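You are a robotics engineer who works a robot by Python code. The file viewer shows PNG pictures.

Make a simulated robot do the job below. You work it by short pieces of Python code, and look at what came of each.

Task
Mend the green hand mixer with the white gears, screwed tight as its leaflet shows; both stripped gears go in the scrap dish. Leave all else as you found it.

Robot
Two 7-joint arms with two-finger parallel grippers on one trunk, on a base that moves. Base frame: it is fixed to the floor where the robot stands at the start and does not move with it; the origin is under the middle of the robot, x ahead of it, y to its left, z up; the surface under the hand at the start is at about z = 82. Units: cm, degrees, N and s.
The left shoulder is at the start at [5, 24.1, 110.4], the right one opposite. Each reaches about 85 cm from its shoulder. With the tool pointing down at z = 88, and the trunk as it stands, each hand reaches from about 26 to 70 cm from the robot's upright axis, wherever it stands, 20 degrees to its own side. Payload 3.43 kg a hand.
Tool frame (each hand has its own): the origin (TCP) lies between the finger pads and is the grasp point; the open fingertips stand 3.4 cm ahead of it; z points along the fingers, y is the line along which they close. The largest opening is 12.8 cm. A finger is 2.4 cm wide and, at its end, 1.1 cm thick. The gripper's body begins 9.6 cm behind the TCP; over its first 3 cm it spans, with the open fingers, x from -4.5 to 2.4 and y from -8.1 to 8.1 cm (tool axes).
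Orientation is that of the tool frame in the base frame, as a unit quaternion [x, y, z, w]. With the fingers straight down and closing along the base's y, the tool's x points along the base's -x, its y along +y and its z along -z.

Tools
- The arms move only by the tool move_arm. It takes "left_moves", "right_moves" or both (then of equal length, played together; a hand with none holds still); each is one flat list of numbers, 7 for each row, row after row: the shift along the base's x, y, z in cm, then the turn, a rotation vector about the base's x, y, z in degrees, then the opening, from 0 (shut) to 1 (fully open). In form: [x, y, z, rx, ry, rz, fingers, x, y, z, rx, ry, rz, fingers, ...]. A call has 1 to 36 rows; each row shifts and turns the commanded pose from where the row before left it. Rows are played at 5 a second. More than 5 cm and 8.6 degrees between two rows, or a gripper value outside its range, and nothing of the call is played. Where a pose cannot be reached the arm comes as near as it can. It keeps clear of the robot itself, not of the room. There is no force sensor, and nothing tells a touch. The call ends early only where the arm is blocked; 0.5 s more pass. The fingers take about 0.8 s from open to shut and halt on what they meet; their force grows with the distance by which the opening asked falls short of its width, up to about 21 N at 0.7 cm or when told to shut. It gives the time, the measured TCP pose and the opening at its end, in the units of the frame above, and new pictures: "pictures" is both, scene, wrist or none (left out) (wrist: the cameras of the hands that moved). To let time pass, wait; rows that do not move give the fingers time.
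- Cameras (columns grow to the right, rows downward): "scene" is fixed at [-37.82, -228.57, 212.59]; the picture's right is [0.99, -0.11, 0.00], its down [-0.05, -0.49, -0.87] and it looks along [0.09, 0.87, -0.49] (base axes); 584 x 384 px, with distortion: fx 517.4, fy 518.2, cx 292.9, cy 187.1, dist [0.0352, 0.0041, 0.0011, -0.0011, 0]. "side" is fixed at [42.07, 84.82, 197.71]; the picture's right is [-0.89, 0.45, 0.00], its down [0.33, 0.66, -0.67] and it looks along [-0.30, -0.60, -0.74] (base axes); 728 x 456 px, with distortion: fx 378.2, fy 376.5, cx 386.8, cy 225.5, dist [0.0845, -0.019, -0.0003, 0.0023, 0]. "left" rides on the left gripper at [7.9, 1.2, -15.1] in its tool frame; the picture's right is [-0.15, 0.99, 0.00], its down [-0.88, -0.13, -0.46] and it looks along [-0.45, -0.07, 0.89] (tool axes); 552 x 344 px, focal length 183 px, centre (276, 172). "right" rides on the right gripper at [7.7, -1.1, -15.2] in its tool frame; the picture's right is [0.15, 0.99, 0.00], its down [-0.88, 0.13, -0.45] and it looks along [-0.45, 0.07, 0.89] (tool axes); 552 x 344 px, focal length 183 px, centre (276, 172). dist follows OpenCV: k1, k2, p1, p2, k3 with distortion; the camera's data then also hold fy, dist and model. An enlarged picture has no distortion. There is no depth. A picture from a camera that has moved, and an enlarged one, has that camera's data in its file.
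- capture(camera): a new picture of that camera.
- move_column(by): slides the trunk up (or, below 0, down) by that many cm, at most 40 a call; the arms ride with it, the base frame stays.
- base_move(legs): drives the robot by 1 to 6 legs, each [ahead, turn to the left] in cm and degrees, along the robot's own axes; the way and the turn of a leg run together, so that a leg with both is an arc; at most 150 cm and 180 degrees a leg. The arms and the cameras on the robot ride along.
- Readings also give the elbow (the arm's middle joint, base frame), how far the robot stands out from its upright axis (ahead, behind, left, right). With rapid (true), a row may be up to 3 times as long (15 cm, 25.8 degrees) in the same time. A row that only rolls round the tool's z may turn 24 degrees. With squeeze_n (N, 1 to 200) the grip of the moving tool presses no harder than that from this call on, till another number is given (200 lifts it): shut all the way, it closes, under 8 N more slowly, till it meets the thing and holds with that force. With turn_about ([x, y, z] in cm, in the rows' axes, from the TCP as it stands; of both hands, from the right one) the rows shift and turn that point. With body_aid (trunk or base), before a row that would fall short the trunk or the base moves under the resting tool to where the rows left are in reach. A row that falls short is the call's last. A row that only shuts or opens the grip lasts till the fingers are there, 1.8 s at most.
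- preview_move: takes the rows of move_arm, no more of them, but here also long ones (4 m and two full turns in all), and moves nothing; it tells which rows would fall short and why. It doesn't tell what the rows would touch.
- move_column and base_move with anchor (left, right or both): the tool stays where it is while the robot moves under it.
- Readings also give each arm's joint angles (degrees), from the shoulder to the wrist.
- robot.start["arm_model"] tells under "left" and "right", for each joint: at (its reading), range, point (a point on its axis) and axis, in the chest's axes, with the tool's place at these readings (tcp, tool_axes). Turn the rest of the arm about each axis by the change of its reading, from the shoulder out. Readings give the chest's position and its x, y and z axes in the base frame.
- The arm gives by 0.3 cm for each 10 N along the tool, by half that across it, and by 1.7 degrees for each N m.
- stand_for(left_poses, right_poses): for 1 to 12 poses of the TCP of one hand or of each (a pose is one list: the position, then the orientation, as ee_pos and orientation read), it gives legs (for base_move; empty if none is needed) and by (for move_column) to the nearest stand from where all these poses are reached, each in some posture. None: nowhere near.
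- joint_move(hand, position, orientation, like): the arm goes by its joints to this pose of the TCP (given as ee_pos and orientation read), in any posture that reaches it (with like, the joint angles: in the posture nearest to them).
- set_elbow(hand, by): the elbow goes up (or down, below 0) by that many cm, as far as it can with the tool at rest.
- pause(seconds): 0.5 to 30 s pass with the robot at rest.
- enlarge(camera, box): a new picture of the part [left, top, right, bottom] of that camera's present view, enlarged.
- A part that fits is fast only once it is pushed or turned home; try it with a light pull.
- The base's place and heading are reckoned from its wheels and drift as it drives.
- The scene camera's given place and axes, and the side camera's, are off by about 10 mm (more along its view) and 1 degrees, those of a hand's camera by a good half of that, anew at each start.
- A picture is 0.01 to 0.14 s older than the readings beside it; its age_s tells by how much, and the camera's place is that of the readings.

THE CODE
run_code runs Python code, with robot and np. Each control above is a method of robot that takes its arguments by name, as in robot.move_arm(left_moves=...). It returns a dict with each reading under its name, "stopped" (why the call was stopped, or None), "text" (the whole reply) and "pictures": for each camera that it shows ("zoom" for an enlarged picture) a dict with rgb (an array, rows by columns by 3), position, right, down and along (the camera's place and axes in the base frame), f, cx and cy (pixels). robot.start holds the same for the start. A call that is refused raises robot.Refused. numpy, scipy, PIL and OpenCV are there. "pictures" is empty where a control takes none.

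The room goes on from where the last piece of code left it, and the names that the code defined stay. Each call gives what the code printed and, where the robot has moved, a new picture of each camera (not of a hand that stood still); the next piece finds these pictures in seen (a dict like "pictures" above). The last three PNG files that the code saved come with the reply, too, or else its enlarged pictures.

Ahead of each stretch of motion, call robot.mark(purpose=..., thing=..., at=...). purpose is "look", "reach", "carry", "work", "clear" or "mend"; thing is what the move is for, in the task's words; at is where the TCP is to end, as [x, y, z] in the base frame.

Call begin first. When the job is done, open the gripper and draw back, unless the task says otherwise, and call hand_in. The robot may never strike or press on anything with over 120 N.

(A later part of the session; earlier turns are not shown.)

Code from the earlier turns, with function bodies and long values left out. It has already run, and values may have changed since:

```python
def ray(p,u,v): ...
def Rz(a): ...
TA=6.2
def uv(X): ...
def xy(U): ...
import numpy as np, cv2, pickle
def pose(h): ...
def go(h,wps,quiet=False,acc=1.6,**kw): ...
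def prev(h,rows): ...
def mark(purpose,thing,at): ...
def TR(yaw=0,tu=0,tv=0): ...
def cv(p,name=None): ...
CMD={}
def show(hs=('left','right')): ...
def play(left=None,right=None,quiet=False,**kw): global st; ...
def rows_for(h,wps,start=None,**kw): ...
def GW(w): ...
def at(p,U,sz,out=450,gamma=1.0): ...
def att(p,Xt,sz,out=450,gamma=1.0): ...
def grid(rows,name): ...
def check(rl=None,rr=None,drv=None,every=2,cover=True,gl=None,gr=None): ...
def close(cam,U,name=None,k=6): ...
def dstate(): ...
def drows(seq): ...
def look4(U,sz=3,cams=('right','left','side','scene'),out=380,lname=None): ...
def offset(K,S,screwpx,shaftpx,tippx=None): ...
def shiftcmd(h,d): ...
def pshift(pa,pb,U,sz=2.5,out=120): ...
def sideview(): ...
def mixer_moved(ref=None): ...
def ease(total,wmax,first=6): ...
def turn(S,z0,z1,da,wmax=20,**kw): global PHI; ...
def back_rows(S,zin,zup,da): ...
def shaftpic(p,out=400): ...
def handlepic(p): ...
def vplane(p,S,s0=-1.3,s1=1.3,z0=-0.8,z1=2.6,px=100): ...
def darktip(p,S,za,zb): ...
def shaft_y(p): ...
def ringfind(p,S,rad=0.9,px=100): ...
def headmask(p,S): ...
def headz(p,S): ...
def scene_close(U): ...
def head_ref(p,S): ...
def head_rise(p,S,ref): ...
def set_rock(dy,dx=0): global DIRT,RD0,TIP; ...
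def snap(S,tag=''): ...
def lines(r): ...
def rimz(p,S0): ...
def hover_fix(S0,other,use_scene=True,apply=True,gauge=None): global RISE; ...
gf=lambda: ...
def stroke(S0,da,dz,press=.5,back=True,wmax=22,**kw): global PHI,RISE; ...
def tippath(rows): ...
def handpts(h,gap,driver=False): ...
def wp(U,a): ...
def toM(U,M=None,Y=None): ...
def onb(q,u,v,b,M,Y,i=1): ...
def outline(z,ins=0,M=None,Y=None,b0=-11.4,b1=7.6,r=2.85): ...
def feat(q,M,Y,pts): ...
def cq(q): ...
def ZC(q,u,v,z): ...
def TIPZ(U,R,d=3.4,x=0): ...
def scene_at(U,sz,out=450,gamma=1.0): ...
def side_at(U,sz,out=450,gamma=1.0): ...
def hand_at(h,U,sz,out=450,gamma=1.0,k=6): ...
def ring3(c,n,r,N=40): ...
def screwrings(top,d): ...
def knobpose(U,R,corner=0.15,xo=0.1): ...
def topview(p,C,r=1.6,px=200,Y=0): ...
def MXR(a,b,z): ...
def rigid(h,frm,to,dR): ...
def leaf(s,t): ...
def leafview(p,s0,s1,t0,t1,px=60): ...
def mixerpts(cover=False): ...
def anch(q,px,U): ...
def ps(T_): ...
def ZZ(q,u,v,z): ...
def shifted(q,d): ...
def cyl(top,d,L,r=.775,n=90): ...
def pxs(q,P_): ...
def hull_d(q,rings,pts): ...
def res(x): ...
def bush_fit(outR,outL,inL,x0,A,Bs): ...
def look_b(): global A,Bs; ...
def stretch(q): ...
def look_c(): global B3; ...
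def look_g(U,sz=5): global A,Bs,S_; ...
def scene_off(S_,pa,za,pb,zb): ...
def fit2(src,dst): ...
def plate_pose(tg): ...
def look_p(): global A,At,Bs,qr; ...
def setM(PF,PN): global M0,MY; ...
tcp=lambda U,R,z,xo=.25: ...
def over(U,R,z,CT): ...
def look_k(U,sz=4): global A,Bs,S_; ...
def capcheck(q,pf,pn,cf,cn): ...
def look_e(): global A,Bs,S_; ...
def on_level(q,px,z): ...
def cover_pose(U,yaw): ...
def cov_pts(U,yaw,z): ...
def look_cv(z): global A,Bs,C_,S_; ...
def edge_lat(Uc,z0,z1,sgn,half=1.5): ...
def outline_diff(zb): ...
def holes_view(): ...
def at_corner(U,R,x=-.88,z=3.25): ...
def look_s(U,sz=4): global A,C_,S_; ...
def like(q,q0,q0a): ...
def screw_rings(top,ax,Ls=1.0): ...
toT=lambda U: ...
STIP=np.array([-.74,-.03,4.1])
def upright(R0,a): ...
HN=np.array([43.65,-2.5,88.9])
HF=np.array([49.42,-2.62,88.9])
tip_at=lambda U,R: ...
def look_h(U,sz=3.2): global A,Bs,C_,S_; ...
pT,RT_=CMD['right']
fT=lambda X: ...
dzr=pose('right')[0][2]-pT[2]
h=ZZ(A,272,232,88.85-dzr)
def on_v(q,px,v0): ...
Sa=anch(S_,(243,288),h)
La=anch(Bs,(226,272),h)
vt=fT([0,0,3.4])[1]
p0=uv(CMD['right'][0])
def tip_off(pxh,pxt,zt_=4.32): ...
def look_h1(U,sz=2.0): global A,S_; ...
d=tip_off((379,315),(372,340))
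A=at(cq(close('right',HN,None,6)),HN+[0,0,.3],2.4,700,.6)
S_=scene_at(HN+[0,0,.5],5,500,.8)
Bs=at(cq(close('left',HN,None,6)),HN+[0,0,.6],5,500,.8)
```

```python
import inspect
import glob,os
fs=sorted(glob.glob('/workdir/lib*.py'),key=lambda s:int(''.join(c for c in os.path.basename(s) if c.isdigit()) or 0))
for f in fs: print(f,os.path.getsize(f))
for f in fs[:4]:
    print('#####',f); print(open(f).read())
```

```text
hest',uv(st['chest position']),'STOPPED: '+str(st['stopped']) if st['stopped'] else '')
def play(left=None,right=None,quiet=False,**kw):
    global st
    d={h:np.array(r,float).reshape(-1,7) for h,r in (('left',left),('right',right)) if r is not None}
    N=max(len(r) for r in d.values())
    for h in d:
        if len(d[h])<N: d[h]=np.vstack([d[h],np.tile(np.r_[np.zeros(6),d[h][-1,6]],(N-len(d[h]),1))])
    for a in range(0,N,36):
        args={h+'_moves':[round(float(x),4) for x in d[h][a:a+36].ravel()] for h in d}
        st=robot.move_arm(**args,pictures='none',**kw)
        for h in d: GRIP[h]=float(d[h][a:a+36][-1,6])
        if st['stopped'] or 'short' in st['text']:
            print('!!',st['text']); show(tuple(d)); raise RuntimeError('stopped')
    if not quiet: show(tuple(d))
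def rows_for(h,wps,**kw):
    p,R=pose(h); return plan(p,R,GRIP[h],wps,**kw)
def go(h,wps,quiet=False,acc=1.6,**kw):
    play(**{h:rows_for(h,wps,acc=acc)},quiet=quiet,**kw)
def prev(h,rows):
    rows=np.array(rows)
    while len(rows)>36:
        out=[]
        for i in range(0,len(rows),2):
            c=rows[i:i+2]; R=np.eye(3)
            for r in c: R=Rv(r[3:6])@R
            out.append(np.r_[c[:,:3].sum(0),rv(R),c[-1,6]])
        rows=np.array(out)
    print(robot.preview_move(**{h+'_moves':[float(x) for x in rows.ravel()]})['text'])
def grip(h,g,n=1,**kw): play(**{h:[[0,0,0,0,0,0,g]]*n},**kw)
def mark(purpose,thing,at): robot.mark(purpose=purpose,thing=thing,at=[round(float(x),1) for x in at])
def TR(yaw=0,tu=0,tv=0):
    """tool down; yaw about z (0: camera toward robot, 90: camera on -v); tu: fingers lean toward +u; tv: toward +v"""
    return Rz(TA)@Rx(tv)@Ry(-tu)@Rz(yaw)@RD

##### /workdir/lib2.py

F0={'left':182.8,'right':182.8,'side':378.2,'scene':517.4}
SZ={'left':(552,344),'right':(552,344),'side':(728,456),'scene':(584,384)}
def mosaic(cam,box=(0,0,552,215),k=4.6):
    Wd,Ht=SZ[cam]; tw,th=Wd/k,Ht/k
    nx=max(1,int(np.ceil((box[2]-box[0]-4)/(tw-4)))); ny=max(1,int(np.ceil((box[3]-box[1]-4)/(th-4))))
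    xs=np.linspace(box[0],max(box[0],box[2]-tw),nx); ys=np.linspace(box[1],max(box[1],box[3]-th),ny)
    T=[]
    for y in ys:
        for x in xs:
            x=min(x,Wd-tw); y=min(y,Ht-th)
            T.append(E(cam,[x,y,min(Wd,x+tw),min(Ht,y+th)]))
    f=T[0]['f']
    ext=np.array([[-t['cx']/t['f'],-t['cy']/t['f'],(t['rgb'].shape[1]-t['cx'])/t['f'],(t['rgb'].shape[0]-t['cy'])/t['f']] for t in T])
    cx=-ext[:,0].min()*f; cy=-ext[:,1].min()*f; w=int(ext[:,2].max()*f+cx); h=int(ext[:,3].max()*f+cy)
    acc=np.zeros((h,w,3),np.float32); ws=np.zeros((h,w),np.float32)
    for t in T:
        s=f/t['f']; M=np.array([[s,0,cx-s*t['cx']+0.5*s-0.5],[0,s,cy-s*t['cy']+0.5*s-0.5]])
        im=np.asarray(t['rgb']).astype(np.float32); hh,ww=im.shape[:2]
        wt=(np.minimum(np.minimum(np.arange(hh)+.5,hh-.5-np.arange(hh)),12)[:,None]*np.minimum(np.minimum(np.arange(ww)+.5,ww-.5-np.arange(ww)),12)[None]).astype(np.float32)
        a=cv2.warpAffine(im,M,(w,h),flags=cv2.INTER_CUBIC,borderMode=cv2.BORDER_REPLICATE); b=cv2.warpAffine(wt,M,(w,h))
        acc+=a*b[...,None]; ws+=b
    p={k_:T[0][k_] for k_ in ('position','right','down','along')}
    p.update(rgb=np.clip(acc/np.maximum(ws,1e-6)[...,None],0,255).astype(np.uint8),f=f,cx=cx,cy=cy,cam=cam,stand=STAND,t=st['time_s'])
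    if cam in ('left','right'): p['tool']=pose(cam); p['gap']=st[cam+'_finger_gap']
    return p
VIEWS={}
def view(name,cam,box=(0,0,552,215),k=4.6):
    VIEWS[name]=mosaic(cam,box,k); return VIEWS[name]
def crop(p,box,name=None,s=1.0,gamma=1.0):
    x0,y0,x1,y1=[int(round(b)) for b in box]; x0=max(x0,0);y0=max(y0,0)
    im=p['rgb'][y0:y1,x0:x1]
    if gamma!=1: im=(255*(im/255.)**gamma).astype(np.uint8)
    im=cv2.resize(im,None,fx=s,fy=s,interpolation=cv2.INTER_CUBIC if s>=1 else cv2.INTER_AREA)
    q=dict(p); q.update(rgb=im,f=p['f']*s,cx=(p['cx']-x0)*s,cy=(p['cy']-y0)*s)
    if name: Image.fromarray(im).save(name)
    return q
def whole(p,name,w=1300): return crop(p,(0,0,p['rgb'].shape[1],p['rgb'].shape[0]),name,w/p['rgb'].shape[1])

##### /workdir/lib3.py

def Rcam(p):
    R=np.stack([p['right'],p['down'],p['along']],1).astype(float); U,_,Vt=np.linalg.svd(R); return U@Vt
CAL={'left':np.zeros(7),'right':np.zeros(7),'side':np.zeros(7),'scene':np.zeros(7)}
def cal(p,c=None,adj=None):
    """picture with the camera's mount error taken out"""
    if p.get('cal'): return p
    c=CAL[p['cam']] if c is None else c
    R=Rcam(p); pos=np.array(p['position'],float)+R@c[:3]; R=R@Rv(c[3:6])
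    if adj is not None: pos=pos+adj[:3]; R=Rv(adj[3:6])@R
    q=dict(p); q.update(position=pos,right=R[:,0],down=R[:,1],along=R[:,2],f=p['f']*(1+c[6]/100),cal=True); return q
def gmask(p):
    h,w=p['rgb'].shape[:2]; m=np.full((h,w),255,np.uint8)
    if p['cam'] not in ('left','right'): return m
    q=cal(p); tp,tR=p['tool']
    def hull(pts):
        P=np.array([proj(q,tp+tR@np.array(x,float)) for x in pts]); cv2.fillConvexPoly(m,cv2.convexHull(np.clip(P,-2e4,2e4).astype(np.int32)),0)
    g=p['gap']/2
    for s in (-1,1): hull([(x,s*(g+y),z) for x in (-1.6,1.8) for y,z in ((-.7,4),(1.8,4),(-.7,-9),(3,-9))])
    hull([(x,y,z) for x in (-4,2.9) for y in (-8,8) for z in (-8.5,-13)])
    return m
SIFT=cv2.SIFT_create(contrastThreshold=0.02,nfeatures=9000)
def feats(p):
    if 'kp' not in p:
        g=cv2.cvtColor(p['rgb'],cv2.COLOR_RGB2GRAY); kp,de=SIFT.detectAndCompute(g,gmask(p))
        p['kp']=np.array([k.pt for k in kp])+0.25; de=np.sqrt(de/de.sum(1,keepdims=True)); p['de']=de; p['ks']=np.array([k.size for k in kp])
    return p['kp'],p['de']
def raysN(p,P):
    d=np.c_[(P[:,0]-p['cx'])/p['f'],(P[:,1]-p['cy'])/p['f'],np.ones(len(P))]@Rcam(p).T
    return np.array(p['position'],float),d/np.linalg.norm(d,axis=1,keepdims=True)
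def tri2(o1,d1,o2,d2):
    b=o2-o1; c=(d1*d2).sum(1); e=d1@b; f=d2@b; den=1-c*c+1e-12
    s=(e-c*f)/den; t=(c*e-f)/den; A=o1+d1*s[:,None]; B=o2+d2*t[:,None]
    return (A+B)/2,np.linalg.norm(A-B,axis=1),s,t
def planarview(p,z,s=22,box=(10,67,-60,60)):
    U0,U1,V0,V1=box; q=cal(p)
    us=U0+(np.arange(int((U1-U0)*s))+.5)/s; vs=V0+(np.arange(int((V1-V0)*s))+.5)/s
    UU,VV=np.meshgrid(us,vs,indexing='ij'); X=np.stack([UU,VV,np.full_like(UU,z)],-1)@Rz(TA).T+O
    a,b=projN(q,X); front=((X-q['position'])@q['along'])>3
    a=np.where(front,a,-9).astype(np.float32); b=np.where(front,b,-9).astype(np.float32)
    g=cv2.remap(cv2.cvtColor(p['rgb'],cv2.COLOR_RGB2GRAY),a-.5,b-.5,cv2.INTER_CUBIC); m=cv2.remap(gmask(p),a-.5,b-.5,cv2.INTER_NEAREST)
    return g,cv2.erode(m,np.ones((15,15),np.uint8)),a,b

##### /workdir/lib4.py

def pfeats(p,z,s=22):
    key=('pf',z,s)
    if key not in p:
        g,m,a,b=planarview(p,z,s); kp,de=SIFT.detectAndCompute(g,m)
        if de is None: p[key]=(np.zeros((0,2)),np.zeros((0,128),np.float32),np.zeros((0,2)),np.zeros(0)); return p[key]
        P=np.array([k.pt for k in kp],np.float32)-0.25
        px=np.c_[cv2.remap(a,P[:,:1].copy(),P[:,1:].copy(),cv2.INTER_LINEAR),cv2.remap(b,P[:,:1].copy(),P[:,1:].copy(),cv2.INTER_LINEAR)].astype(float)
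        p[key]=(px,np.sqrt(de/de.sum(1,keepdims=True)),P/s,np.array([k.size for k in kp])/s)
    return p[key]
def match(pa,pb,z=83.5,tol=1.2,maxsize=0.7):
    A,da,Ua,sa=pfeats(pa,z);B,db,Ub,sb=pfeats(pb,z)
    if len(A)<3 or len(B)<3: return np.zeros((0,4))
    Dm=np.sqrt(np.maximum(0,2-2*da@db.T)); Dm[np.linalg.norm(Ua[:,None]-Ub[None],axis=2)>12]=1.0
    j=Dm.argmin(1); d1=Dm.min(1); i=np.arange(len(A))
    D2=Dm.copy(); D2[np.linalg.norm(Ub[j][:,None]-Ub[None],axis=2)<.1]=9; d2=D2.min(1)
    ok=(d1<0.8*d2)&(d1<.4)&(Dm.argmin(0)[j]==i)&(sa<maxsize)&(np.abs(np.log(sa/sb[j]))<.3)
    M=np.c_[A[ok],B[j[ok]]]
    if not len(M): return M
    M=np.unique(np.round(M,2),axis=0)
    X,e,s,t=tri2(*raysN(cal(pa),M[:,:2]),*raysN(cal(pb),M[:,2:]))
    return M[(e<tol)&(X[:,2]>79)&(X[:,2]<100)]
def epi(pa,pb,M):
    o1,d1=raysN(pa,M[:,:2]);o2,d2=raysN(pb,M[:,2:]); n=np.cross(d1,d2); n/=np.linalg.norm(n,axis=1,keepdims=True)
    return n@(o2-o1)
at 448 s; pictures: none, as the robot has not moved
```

```python
s=''.join('##### '+f+'\n'+open(f).read() for f in fs[4:])
print(s[14400:])
import dis
show()
print(HN, HF, STIP)
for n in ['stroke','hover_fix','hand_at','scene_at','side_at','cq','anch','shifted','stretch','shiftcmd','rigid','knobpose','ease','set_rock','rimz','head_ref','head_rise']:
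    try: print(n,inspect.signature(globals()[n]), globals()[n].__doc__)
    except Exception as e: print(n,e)
look_h(HN)
```

```text
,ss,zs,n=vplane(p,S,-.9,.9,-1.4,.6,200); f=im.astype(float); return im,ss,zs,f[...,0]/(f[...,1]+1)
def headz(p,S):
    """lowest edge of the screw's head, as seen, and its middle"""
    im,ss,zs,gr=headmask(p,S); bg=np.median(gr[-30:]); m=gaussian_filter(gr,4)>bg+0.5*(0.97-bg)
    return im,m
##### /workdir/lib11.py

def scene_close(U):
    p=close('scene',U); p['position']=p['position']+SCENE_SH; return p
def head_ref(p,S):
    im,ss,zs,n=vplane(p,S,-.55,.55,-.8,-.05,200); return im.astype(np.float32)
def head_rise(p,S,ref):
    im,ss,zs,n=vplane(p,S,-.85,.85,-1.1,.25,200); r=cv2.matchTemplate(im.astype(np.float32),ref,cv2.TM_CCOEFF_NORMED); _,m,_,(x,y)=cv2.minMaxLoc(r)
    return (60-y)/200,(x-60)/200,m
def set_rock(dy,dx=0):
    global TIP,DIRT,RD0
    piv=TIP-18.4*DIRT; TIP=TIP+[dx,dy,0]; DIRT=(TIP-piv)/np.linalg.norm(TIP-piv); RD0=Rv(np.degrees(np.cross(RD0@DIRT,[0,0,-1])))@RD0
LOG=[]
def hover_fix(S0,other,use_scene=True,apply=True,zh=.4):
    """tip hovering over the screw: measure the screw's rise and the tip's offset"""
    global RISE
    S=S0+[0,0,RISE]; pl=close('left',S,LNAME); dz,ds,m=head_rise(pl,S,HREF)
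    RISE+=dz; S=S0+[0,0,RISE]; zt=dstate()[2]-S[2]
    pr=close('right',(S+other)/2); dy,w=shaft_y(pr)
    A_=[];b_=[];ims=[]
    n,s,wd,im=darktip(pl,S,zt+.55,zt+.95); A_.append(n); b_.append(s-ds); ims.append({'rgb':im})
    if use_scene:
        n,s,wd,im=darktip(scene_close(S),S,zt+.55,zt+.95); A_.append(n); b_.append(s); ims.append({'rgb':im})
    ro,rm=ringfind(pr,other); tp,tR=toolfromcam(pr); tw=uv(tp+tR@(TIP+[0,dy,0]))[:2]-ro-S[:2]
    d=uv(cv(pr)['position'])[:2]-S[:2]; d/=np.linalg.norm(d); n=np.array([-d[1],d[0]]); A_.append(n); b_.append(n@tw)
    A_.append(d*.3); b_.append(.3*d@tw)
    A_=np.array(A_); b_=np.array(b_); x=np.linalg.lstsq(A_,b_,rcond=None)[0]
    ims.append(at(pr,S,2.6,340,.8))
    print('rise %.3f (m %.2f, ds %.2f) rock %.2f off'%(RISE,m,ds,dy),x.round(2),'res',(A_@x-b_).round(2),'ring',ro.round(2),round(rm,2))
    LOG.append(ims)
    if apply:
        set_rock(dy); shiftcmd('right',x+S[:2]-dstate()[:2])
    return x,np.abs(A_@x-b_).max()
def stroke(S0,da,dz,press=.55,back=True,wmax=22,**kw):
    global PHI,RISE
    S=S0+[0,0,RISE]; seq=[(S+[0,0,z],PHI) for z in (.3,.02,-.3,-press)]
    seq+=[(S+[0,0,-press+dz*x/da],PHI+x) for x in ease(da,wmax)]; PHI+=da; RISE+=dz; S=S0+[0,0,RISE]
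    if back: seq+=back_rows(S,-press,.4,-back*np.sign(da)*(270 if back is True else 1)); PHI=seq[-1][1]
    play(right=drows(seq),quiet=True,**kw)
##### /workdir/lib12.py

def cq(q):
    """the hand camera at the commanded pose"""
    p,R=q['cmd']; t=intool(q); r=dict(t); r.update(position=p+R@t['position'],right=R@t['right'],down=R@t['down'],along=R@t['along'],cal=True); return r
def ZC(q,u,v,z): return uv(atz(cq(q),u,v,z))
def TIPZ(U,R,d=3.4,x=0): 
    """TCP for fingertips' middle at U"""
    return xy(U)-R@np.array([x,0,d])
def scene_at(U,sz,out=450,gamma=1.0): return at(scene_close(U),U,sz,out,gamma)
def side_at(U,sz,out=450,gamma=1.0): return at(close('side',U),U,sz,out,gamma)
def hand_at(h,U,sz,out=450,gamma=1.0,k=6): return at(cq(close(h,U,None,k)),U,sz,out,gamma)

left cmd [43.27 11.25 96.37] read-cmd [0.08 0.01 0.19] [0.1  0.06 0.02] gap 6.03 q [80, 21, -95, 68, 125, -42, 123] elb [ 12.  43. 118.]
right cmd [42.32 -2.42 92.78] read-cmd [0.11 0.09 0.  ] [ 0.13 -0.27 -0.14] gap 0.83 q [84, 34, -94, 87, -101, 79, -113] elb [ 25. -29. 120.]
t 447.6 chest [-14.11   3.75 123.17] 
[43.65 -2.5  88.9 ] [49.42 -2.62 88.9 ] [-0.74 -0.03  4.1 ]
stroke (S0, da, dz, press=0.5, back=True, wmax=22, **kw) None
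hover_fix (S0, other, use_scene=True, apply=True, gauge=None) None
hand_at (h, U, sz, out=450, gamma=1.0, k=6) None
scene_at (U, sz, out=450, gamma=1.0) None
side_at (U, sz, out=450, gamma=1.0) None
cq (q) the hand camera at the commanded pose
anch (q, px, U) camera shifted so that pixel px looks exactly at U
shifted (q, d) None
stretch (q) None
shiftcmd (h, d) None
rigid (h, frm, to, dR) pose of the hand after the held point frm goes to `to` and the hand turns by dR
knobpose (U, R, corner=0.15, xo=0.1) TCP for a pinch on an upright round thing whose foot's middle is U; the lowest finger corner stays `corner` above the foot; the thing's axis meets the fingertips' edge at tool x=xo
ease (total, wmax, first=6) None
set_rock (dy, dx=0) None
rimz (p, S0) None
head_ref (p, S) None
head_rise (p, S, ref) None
at 448 s; pictures: a.png
```

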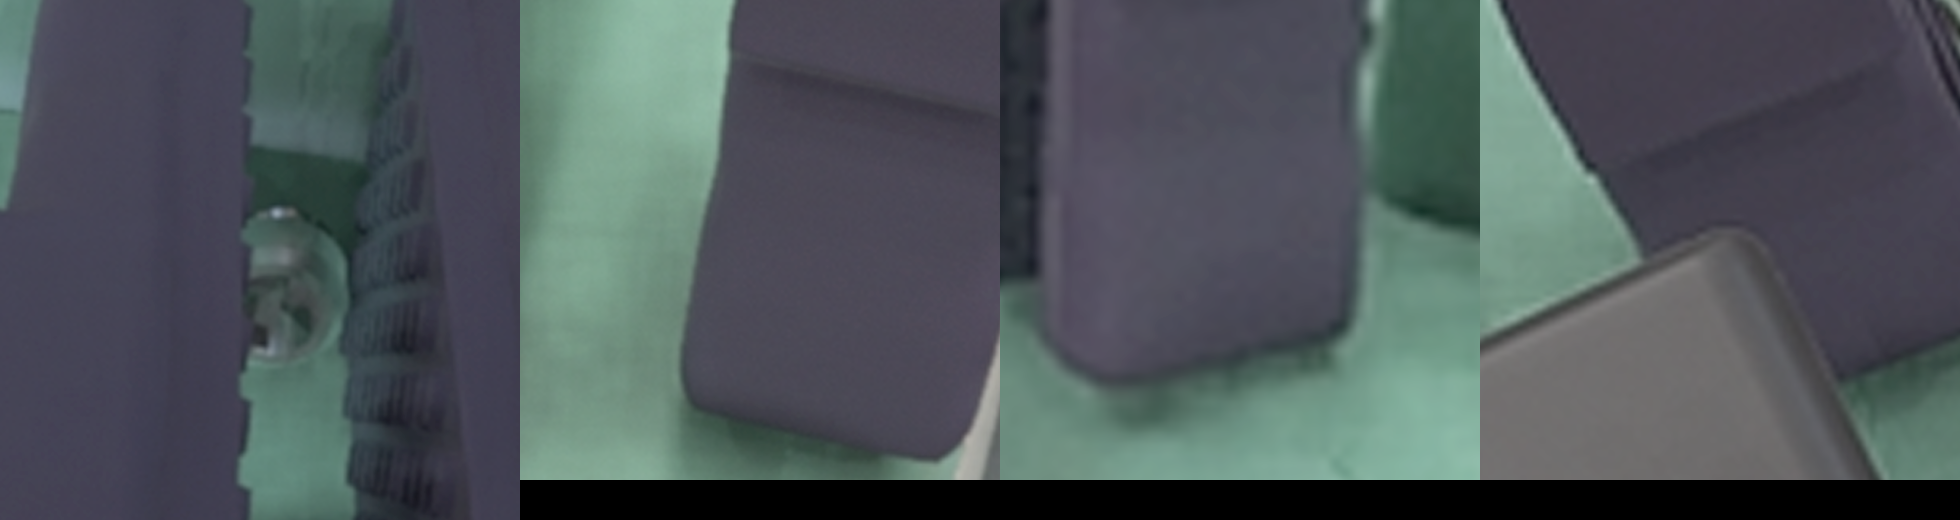

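```python
p,R=CMD['right']
mark('carry','screw',p+[0,0,-.13])
play(right=[[0,0,-.13,0,0,0,0]])
look_h1(HN)
```

```text
right cmd [42.32 -2.42 92.65] read-cmd [0.11 0.09 0.13] [ 0.13 -0.27 -0.14] gap 0.83 q [84, 35, -94, 87, -101, 79, -113] elb [ 25. -29. 120.]
t 447.9 chest [-14.11   3.75 123.17]
at 448 s; pictures: scene, side, a.png
```

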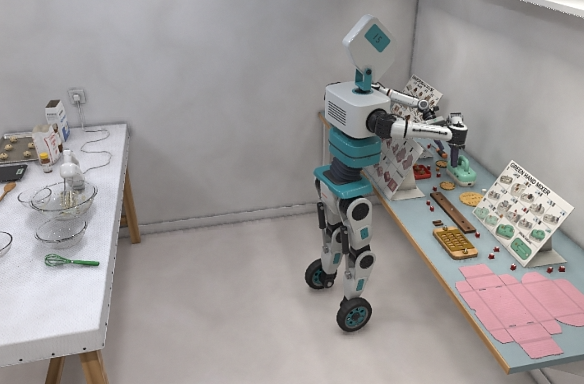

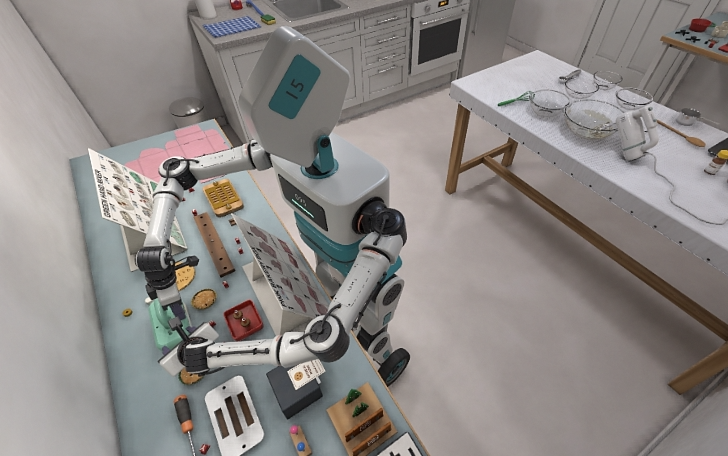

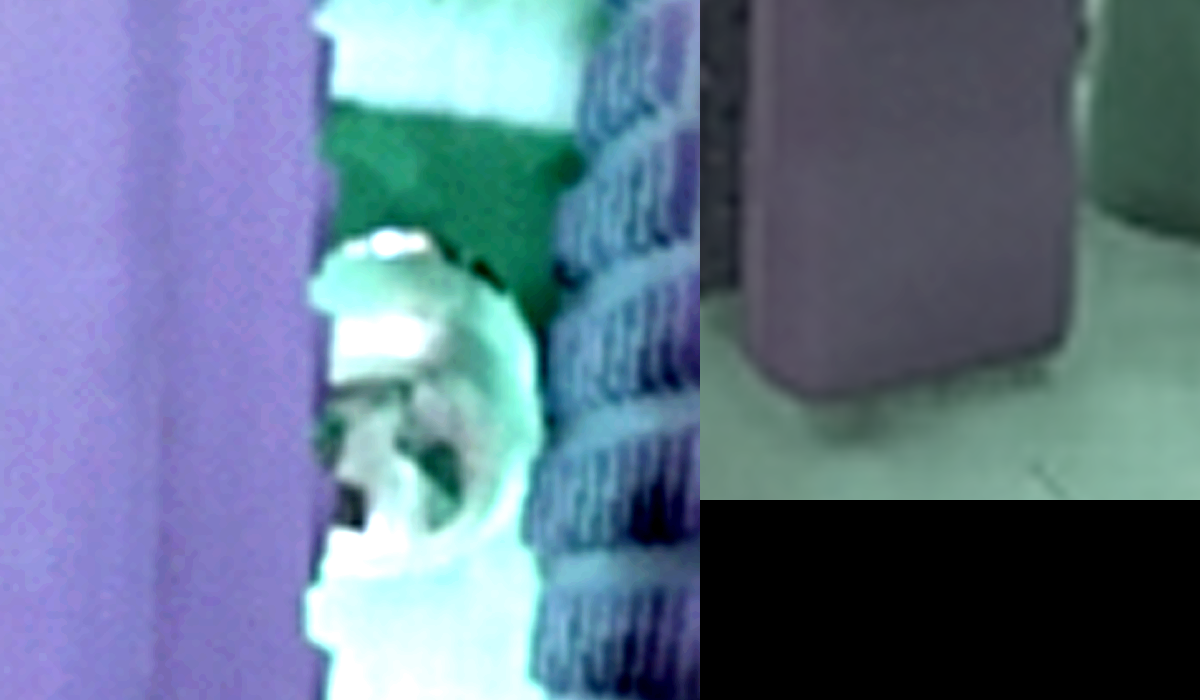

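```python
r=robot.capture(camera='right'); print([k for k in r.keys()]); print(r['text'][:600])
if 'right_ee_pos' in r: print(uv(np.array(r['right_ee_pos'])))
look_h(HN)
```

```text
['stopped', 'text', 'taken', 'pictures']
taken
at 448 s; pictures: a.png
```

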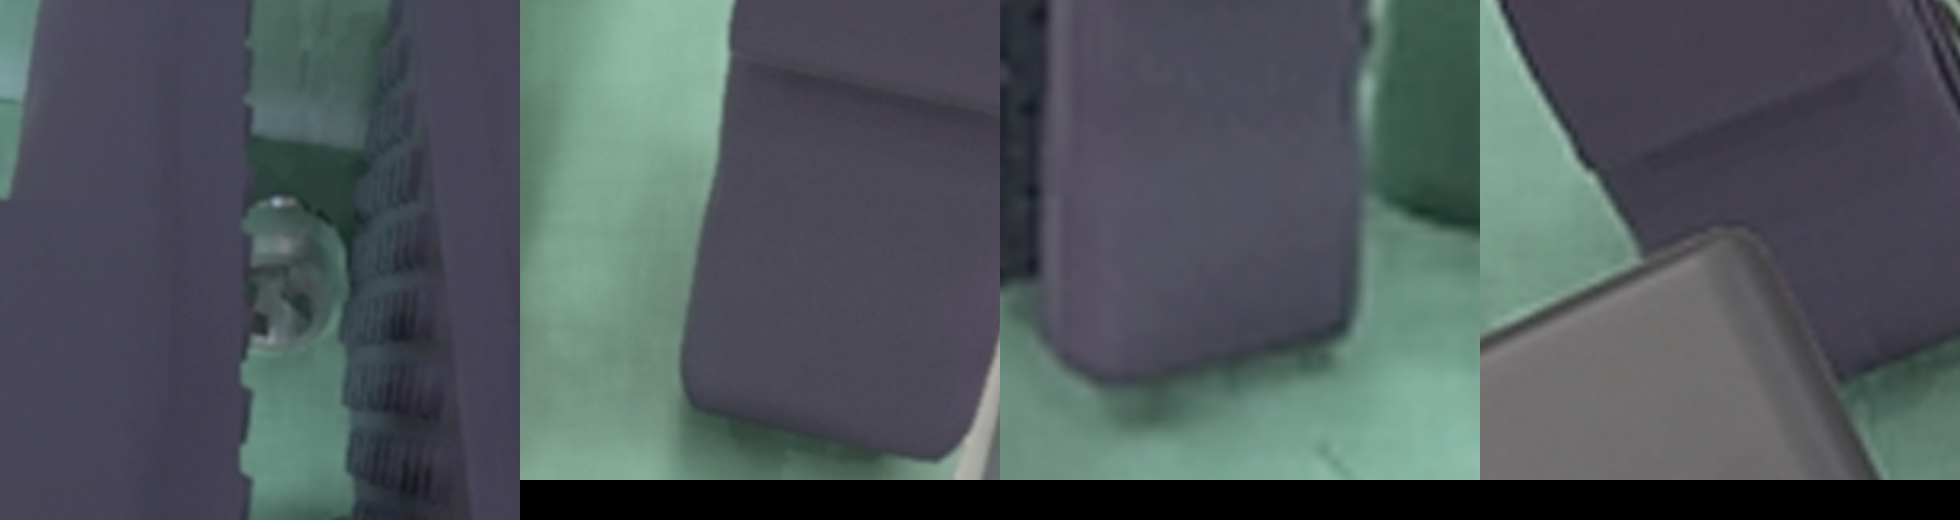

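```python
st=robot.pause(seconds=0.5); show(('right',))
p,R=pose('right'); print(uv(p+R@np.array([-.85,-.03,4.32])))
A=att(close('right',HN,None,6),[-.8,0,3.6],2.4,700,.6); grid([[stretch(A),hand_at('left',HN+[0,0,.4],3,700,.7)]],'/workdir/a.png')
```

```text
right cmd [42.32 -2.42 92.65] read-cmd [0.11 0.09 0.13] [ 0.12 -0.49 -0.14] gap 0.83 q [84, 35, -94, 87, -101, 79, -113] elb [ 25. -29. 120.]
t 448.4 chest [-14.11   3.75 123.17] 
[43.83 -2.33 88.61]
at 448 s; pictures: scene, side, a.png
```

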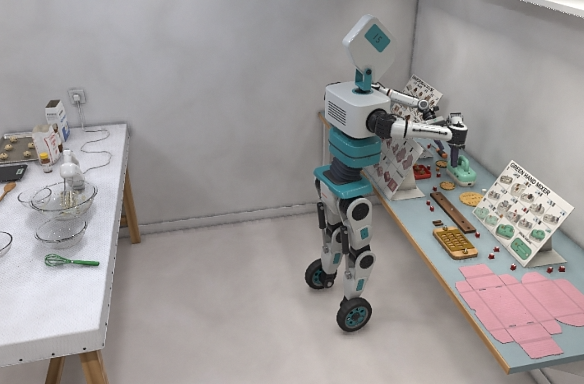

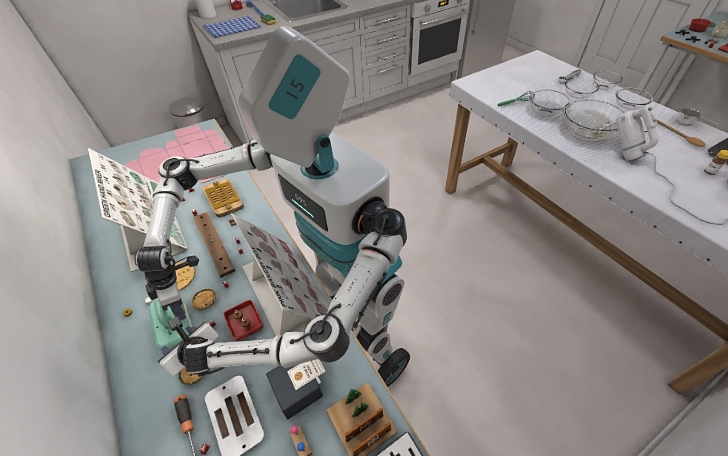

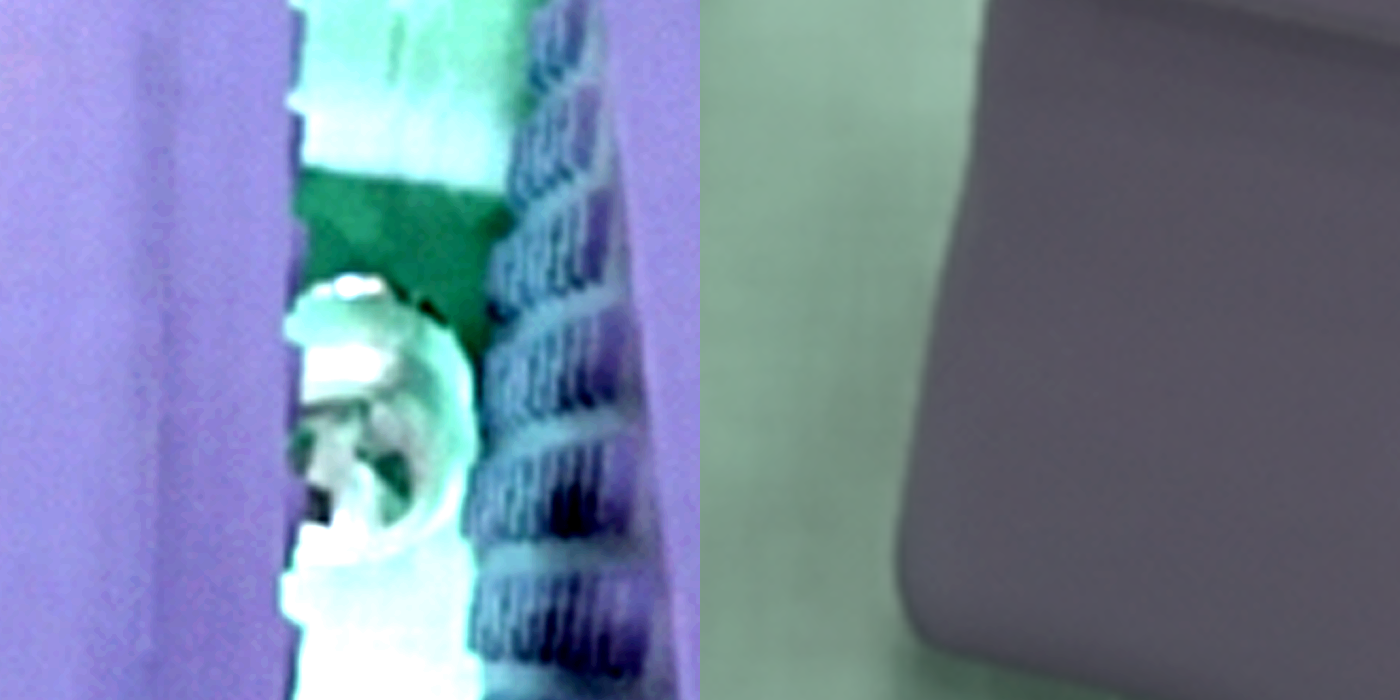

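```python
A0_=A; L0_=hand_at('left',HN+[0,0,.4],4,600,.7); S0_=scene_at(HN+[0,0,.5],4,600,.8)
play(right=[[0,0,-.13,0,0,0,0],[0,0,0,0,0,0,0]])
A=att(close('right',HN,None,6),[-.8,0,3.6],2.4,600,.6); L1_=hand_at('left',HN+[0,0,.4],4,600,.7); S1_=scene_at(HN+[0,0,.5],4,600,.8)
A0s=dict(rgb=cv2.resize(stretch(A0_)['rgb'],(600,600)))
grid([[A0s,L0_,S0_],[stretch(A),L1_,S1_]],'/workdir/a.png')
```

```text
right cmd [42.32 -2.42 92.52] read-cmd [0.1  0.09 0.26] [ 0.23 -0.5  -0.13] gap 0.83 q [84, 35, -94, 87, -101, 79, -113] elb [ 25. -29. 120.]
t 448.9 chest [-14.13   3.75 123.18]
at 449 s; pictures: scene, side, a.png
```

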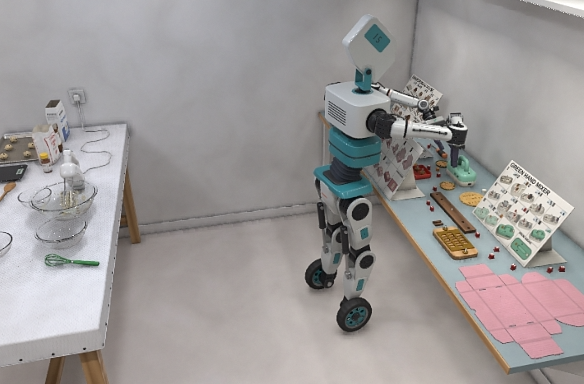

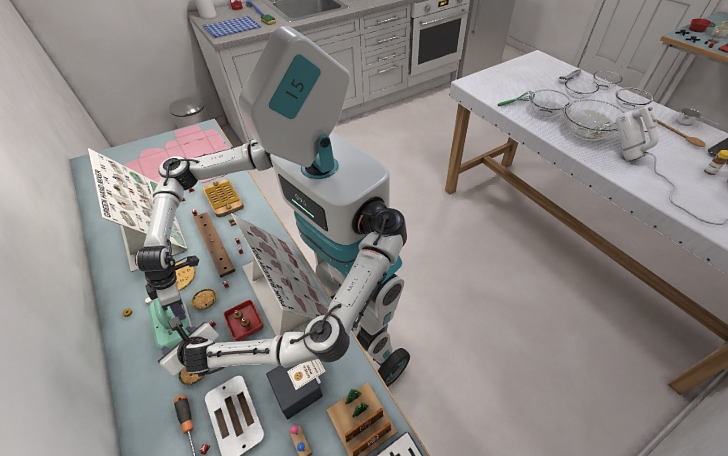

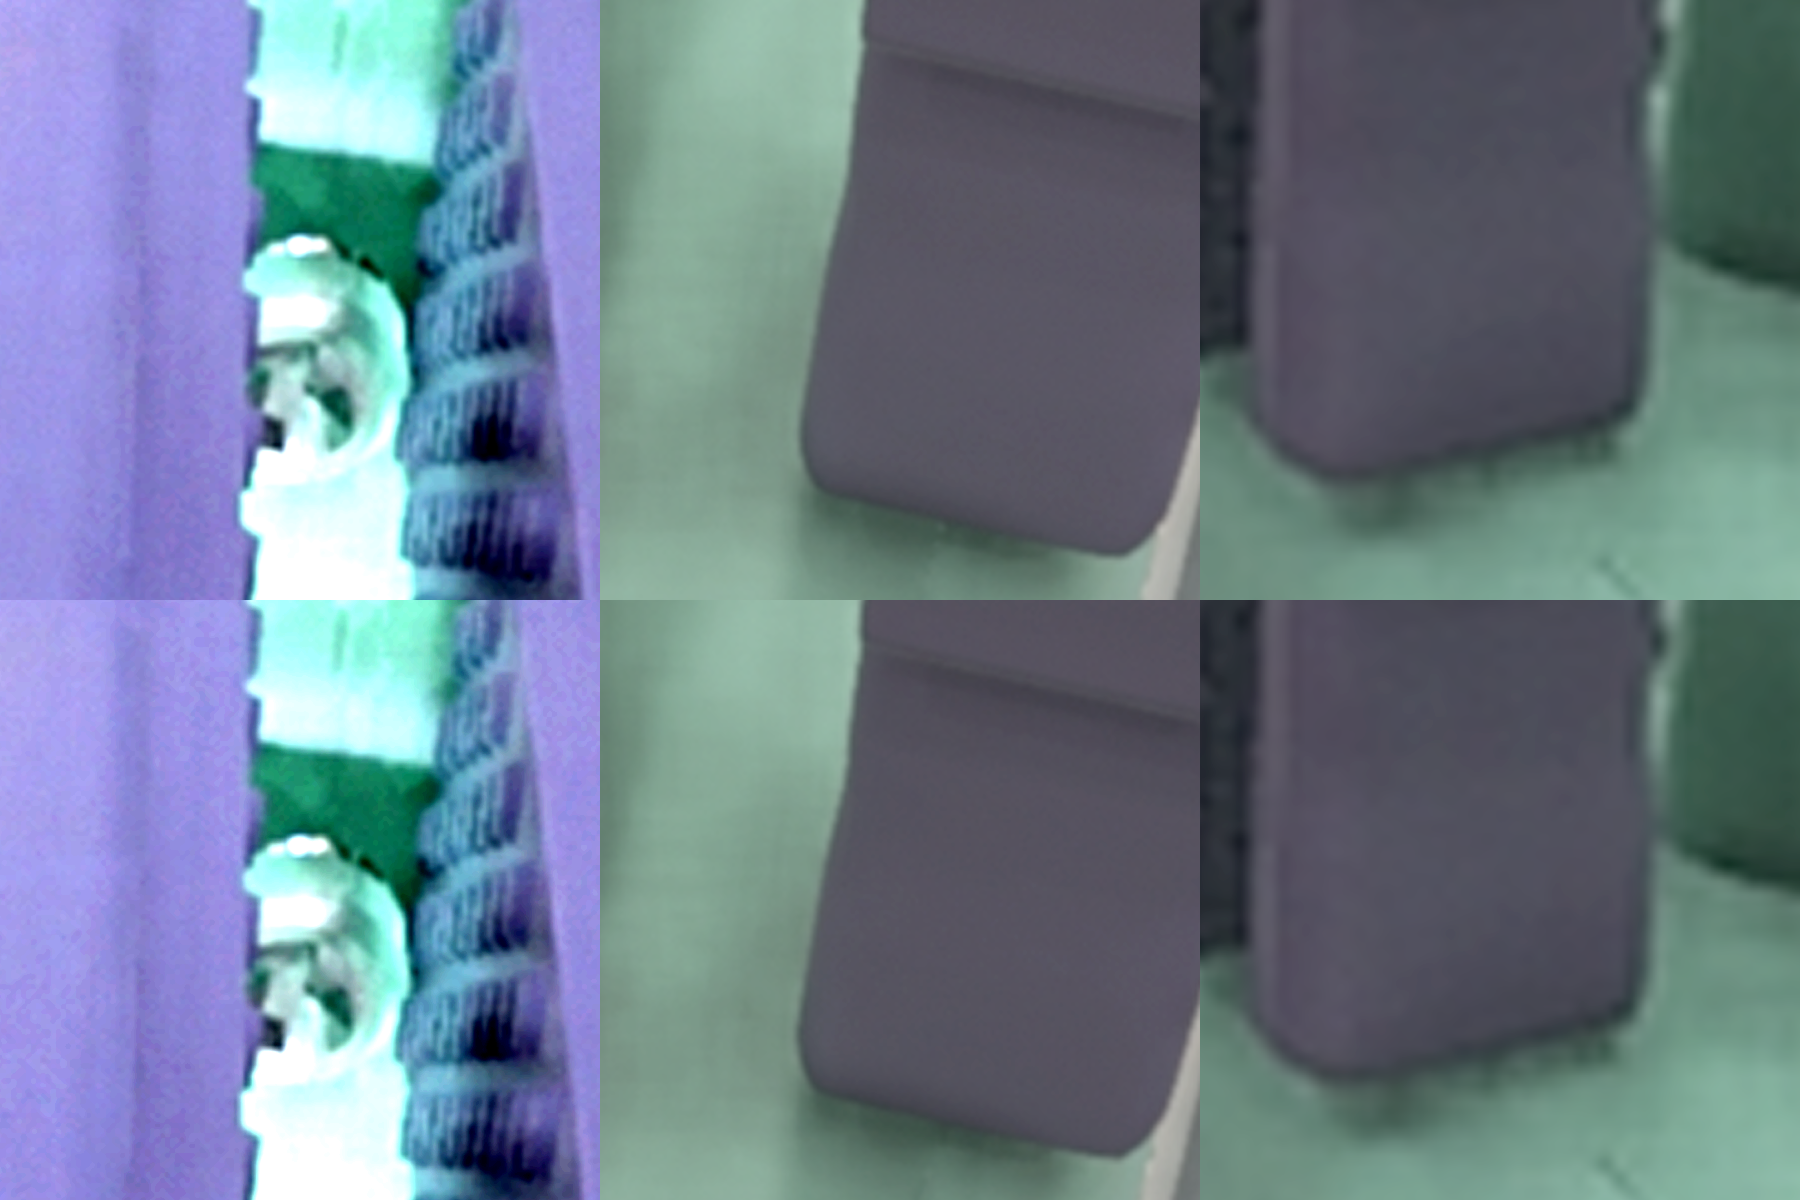

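```python
p,R=CMD['right']
mark('clear','screw',p+[0,0,2.6])
g=GW(1.9)
play(right=[[0,0,.22,0,0,0,0],[0,0,0,0,0,0,0],[0,0,0,0,0,0,g],[0,0,0,0,0,0,g]],quiet=True)
go('right',[dict(p=CMD['right'][0]+[0,0,.8],v=.6),dict(p=xy(uv(CMD['right'][0])+[-.5,0,2.4]),v=1.5)])
look_h(HN)
```

```text
right cmd [41.82 -2.42 95.14] read-cmd [ 0.17  0.02 -0.07] [ 0.   -0.49 -0.15] gap 1.93 q [86, 36, -93, 89, -100, 81, -112] elb [ 25. -29. 121.]
t 451.1 chest [-14.11   3.76 123.17]
at 451 s; pictures: scene, right, side, a.png
```

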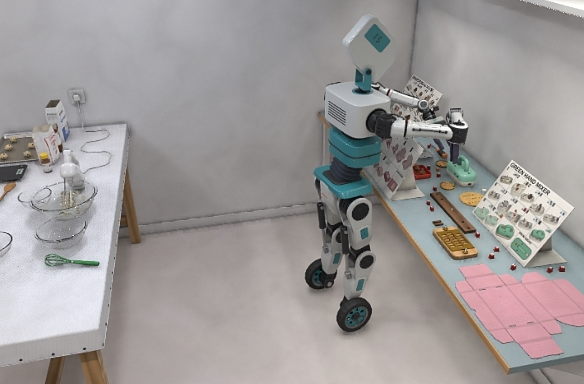

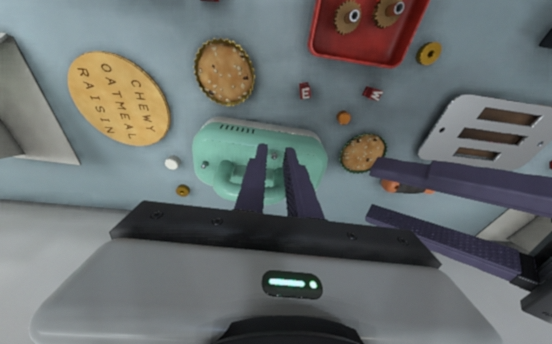

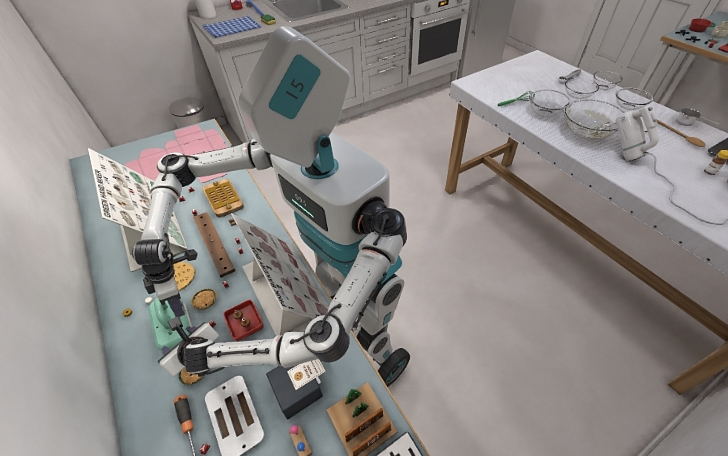

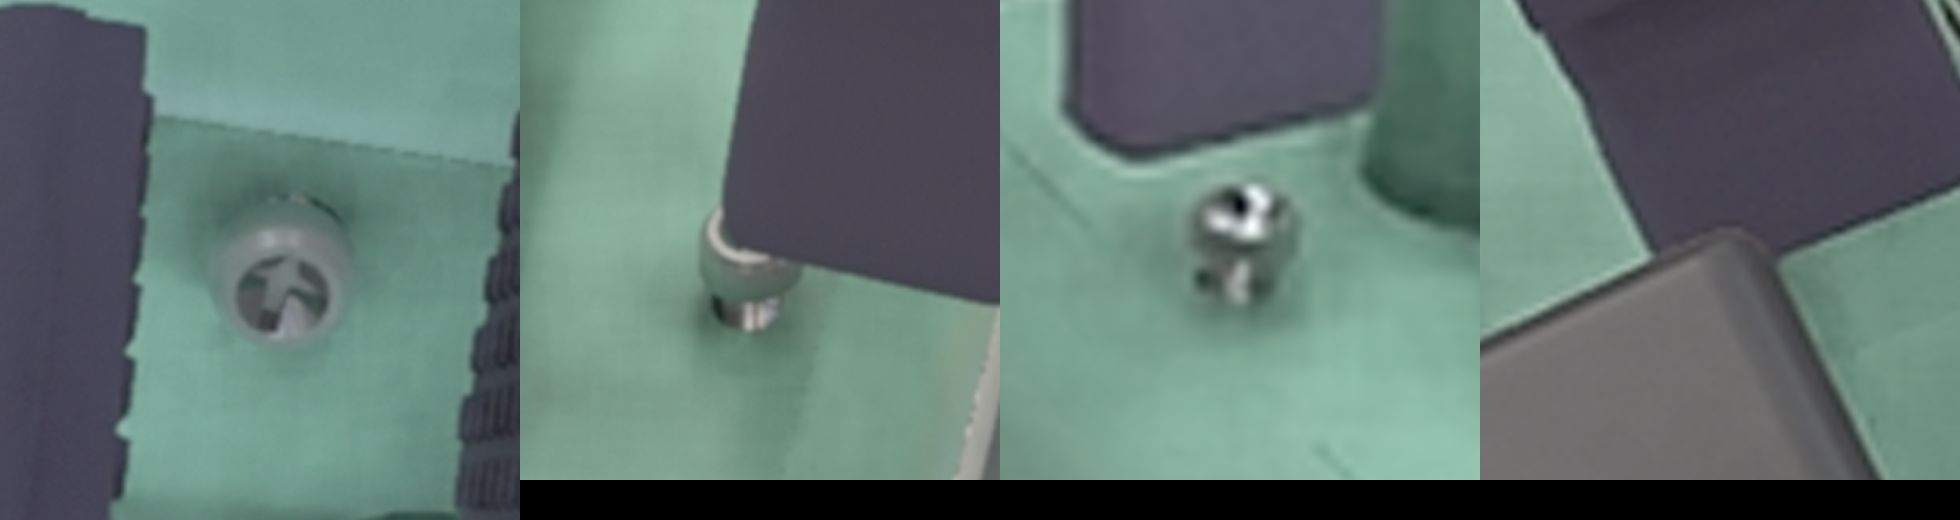

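```python
S2=np.array([26.07,-32.9,84.05]); R180=TR(-180)
XO=-0.3
p_pick=at_corner(S2,R180,XO,3.0); print(uv(p_pick))
wps=[dict(p=xy([38,-8,99]),R=TR(-25)),dict(p=xy([31,-24,98]),R=TR(-115),g=GW(2.2)),dict(p=p_pick+[0,0,5.5],R=TR(-175)),dict(p=p_pick+[0,0,2.2],R=R180,v=2.5)]
rr=rows_for('right',wps); print(len(rr)); q=check(None,rr,every=3); prev('right',rr)
grid([[side_at(S2,12,600,.8),scene_at(S2,12,600,.8)]],'/workdir/a.png')
```

```text
[ 26.37 -32.9   87.05]
25
0 L [43. 11. 96.] R [41. -3. 96.] L-R 6.9 leaflets 10.3 11.7 mixer 5.6 2.3 q7 123 -110
3 L [43. 11. 96.] R [38. -8. 99.] L-R 11.9 leaflets 10.3 10.9 mixer 5.6 5.3 q7 123 -92
6 L [43. 11. 96.] R [ 36. -12.  99.] L-R 16.5 leaflets 10.3 10.7 mixer 5.6 7.1 q7 123 -70
9 L [43. 11. 96.] R [ 34. -16.  98.] L-R 20.7 leaflets 10.3 10.9 mixer 5.6 8.3 q7 123 -49
12 L [43. 11. 96.] R [ 33. -20.  98.] L-R 23.8 leaflets 10.3 9.8 mixer 5.6 10.6 q7 123 -30
15 L [43. 11. 96.] R [ 31. -25.  98.] L-R 27.2 leaflets 10.3 9.9 mixer 5.6 14.6 q7 123 -11
18 L [43. 11. 96.] R [ 29. -28.  96.] L-R 29.7 leaflets 10.3 10.4 mixer 5.6 17.9 q7 123 8
21 L [43. 11. 96.] R [ 27. -32.  93.] L-R 34.6 leaflets 10.3 10.1 mixer 5.6 20.8 q7 123 26
24 L [43. 11. 96.] R [ 26. -33.  89.] L-R 35.3 leaflets 10.3 8.9 mixer 5.6 20.4 q7 123 38
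every row is in reach
at 451 s; pictures: scene, side, a.png
```

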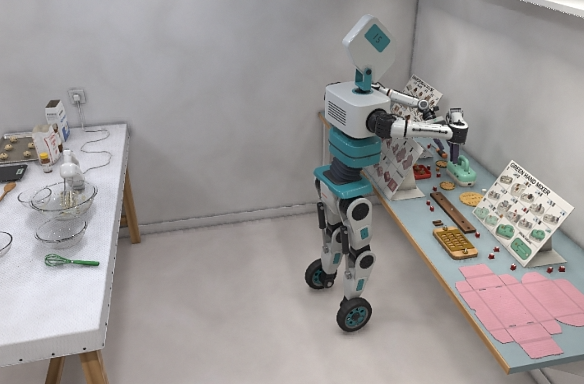

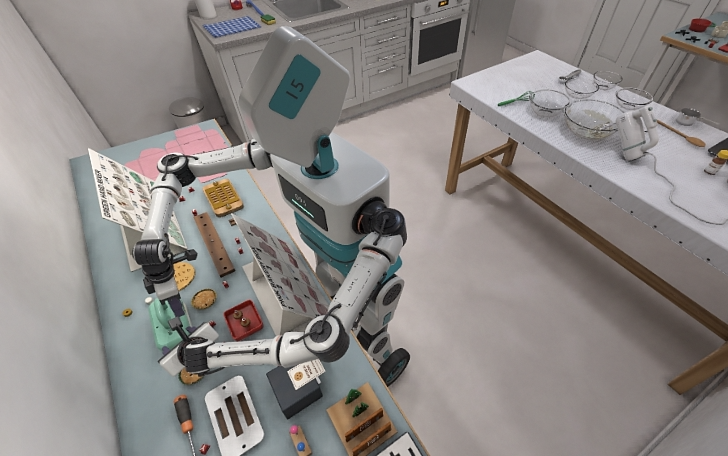

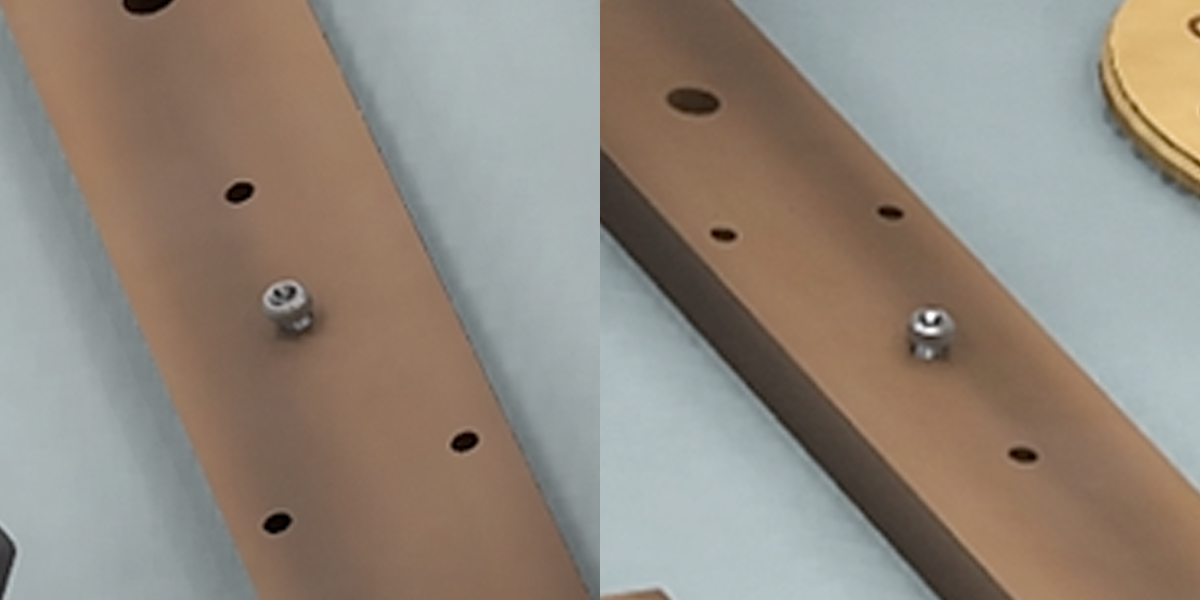

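```python
mark('reach','second screw',p_pick)
play(right=rr)
look_s(S2,4)
L1=hand_at('left',HN+[0,0,.5],3,500,.8); L2=hand_at('left',HF+[0,0,.5],3,500,.8); S1=scene_at(HN+[0,0,.5],3,500,.8); C1=side_at(HN+[0,0,.5],3,500,.8)
grid([[L1,L2,S1,C1]],'/workdir/b.png')
```

```text
right cmd [ 26.37 -32.9   89.25] read-cmd [ 0.09 -0.05 -0.05] [0.24 0.22 0.22] gap 2.25 q [73, 92, -94, 117, -99, 71, 38] elb [  3. -49. 123.]
t 456.5 chest [-14.12   3.75 123.17]
at 456 s; pictures: scene, right, side, a.png, b.png
```

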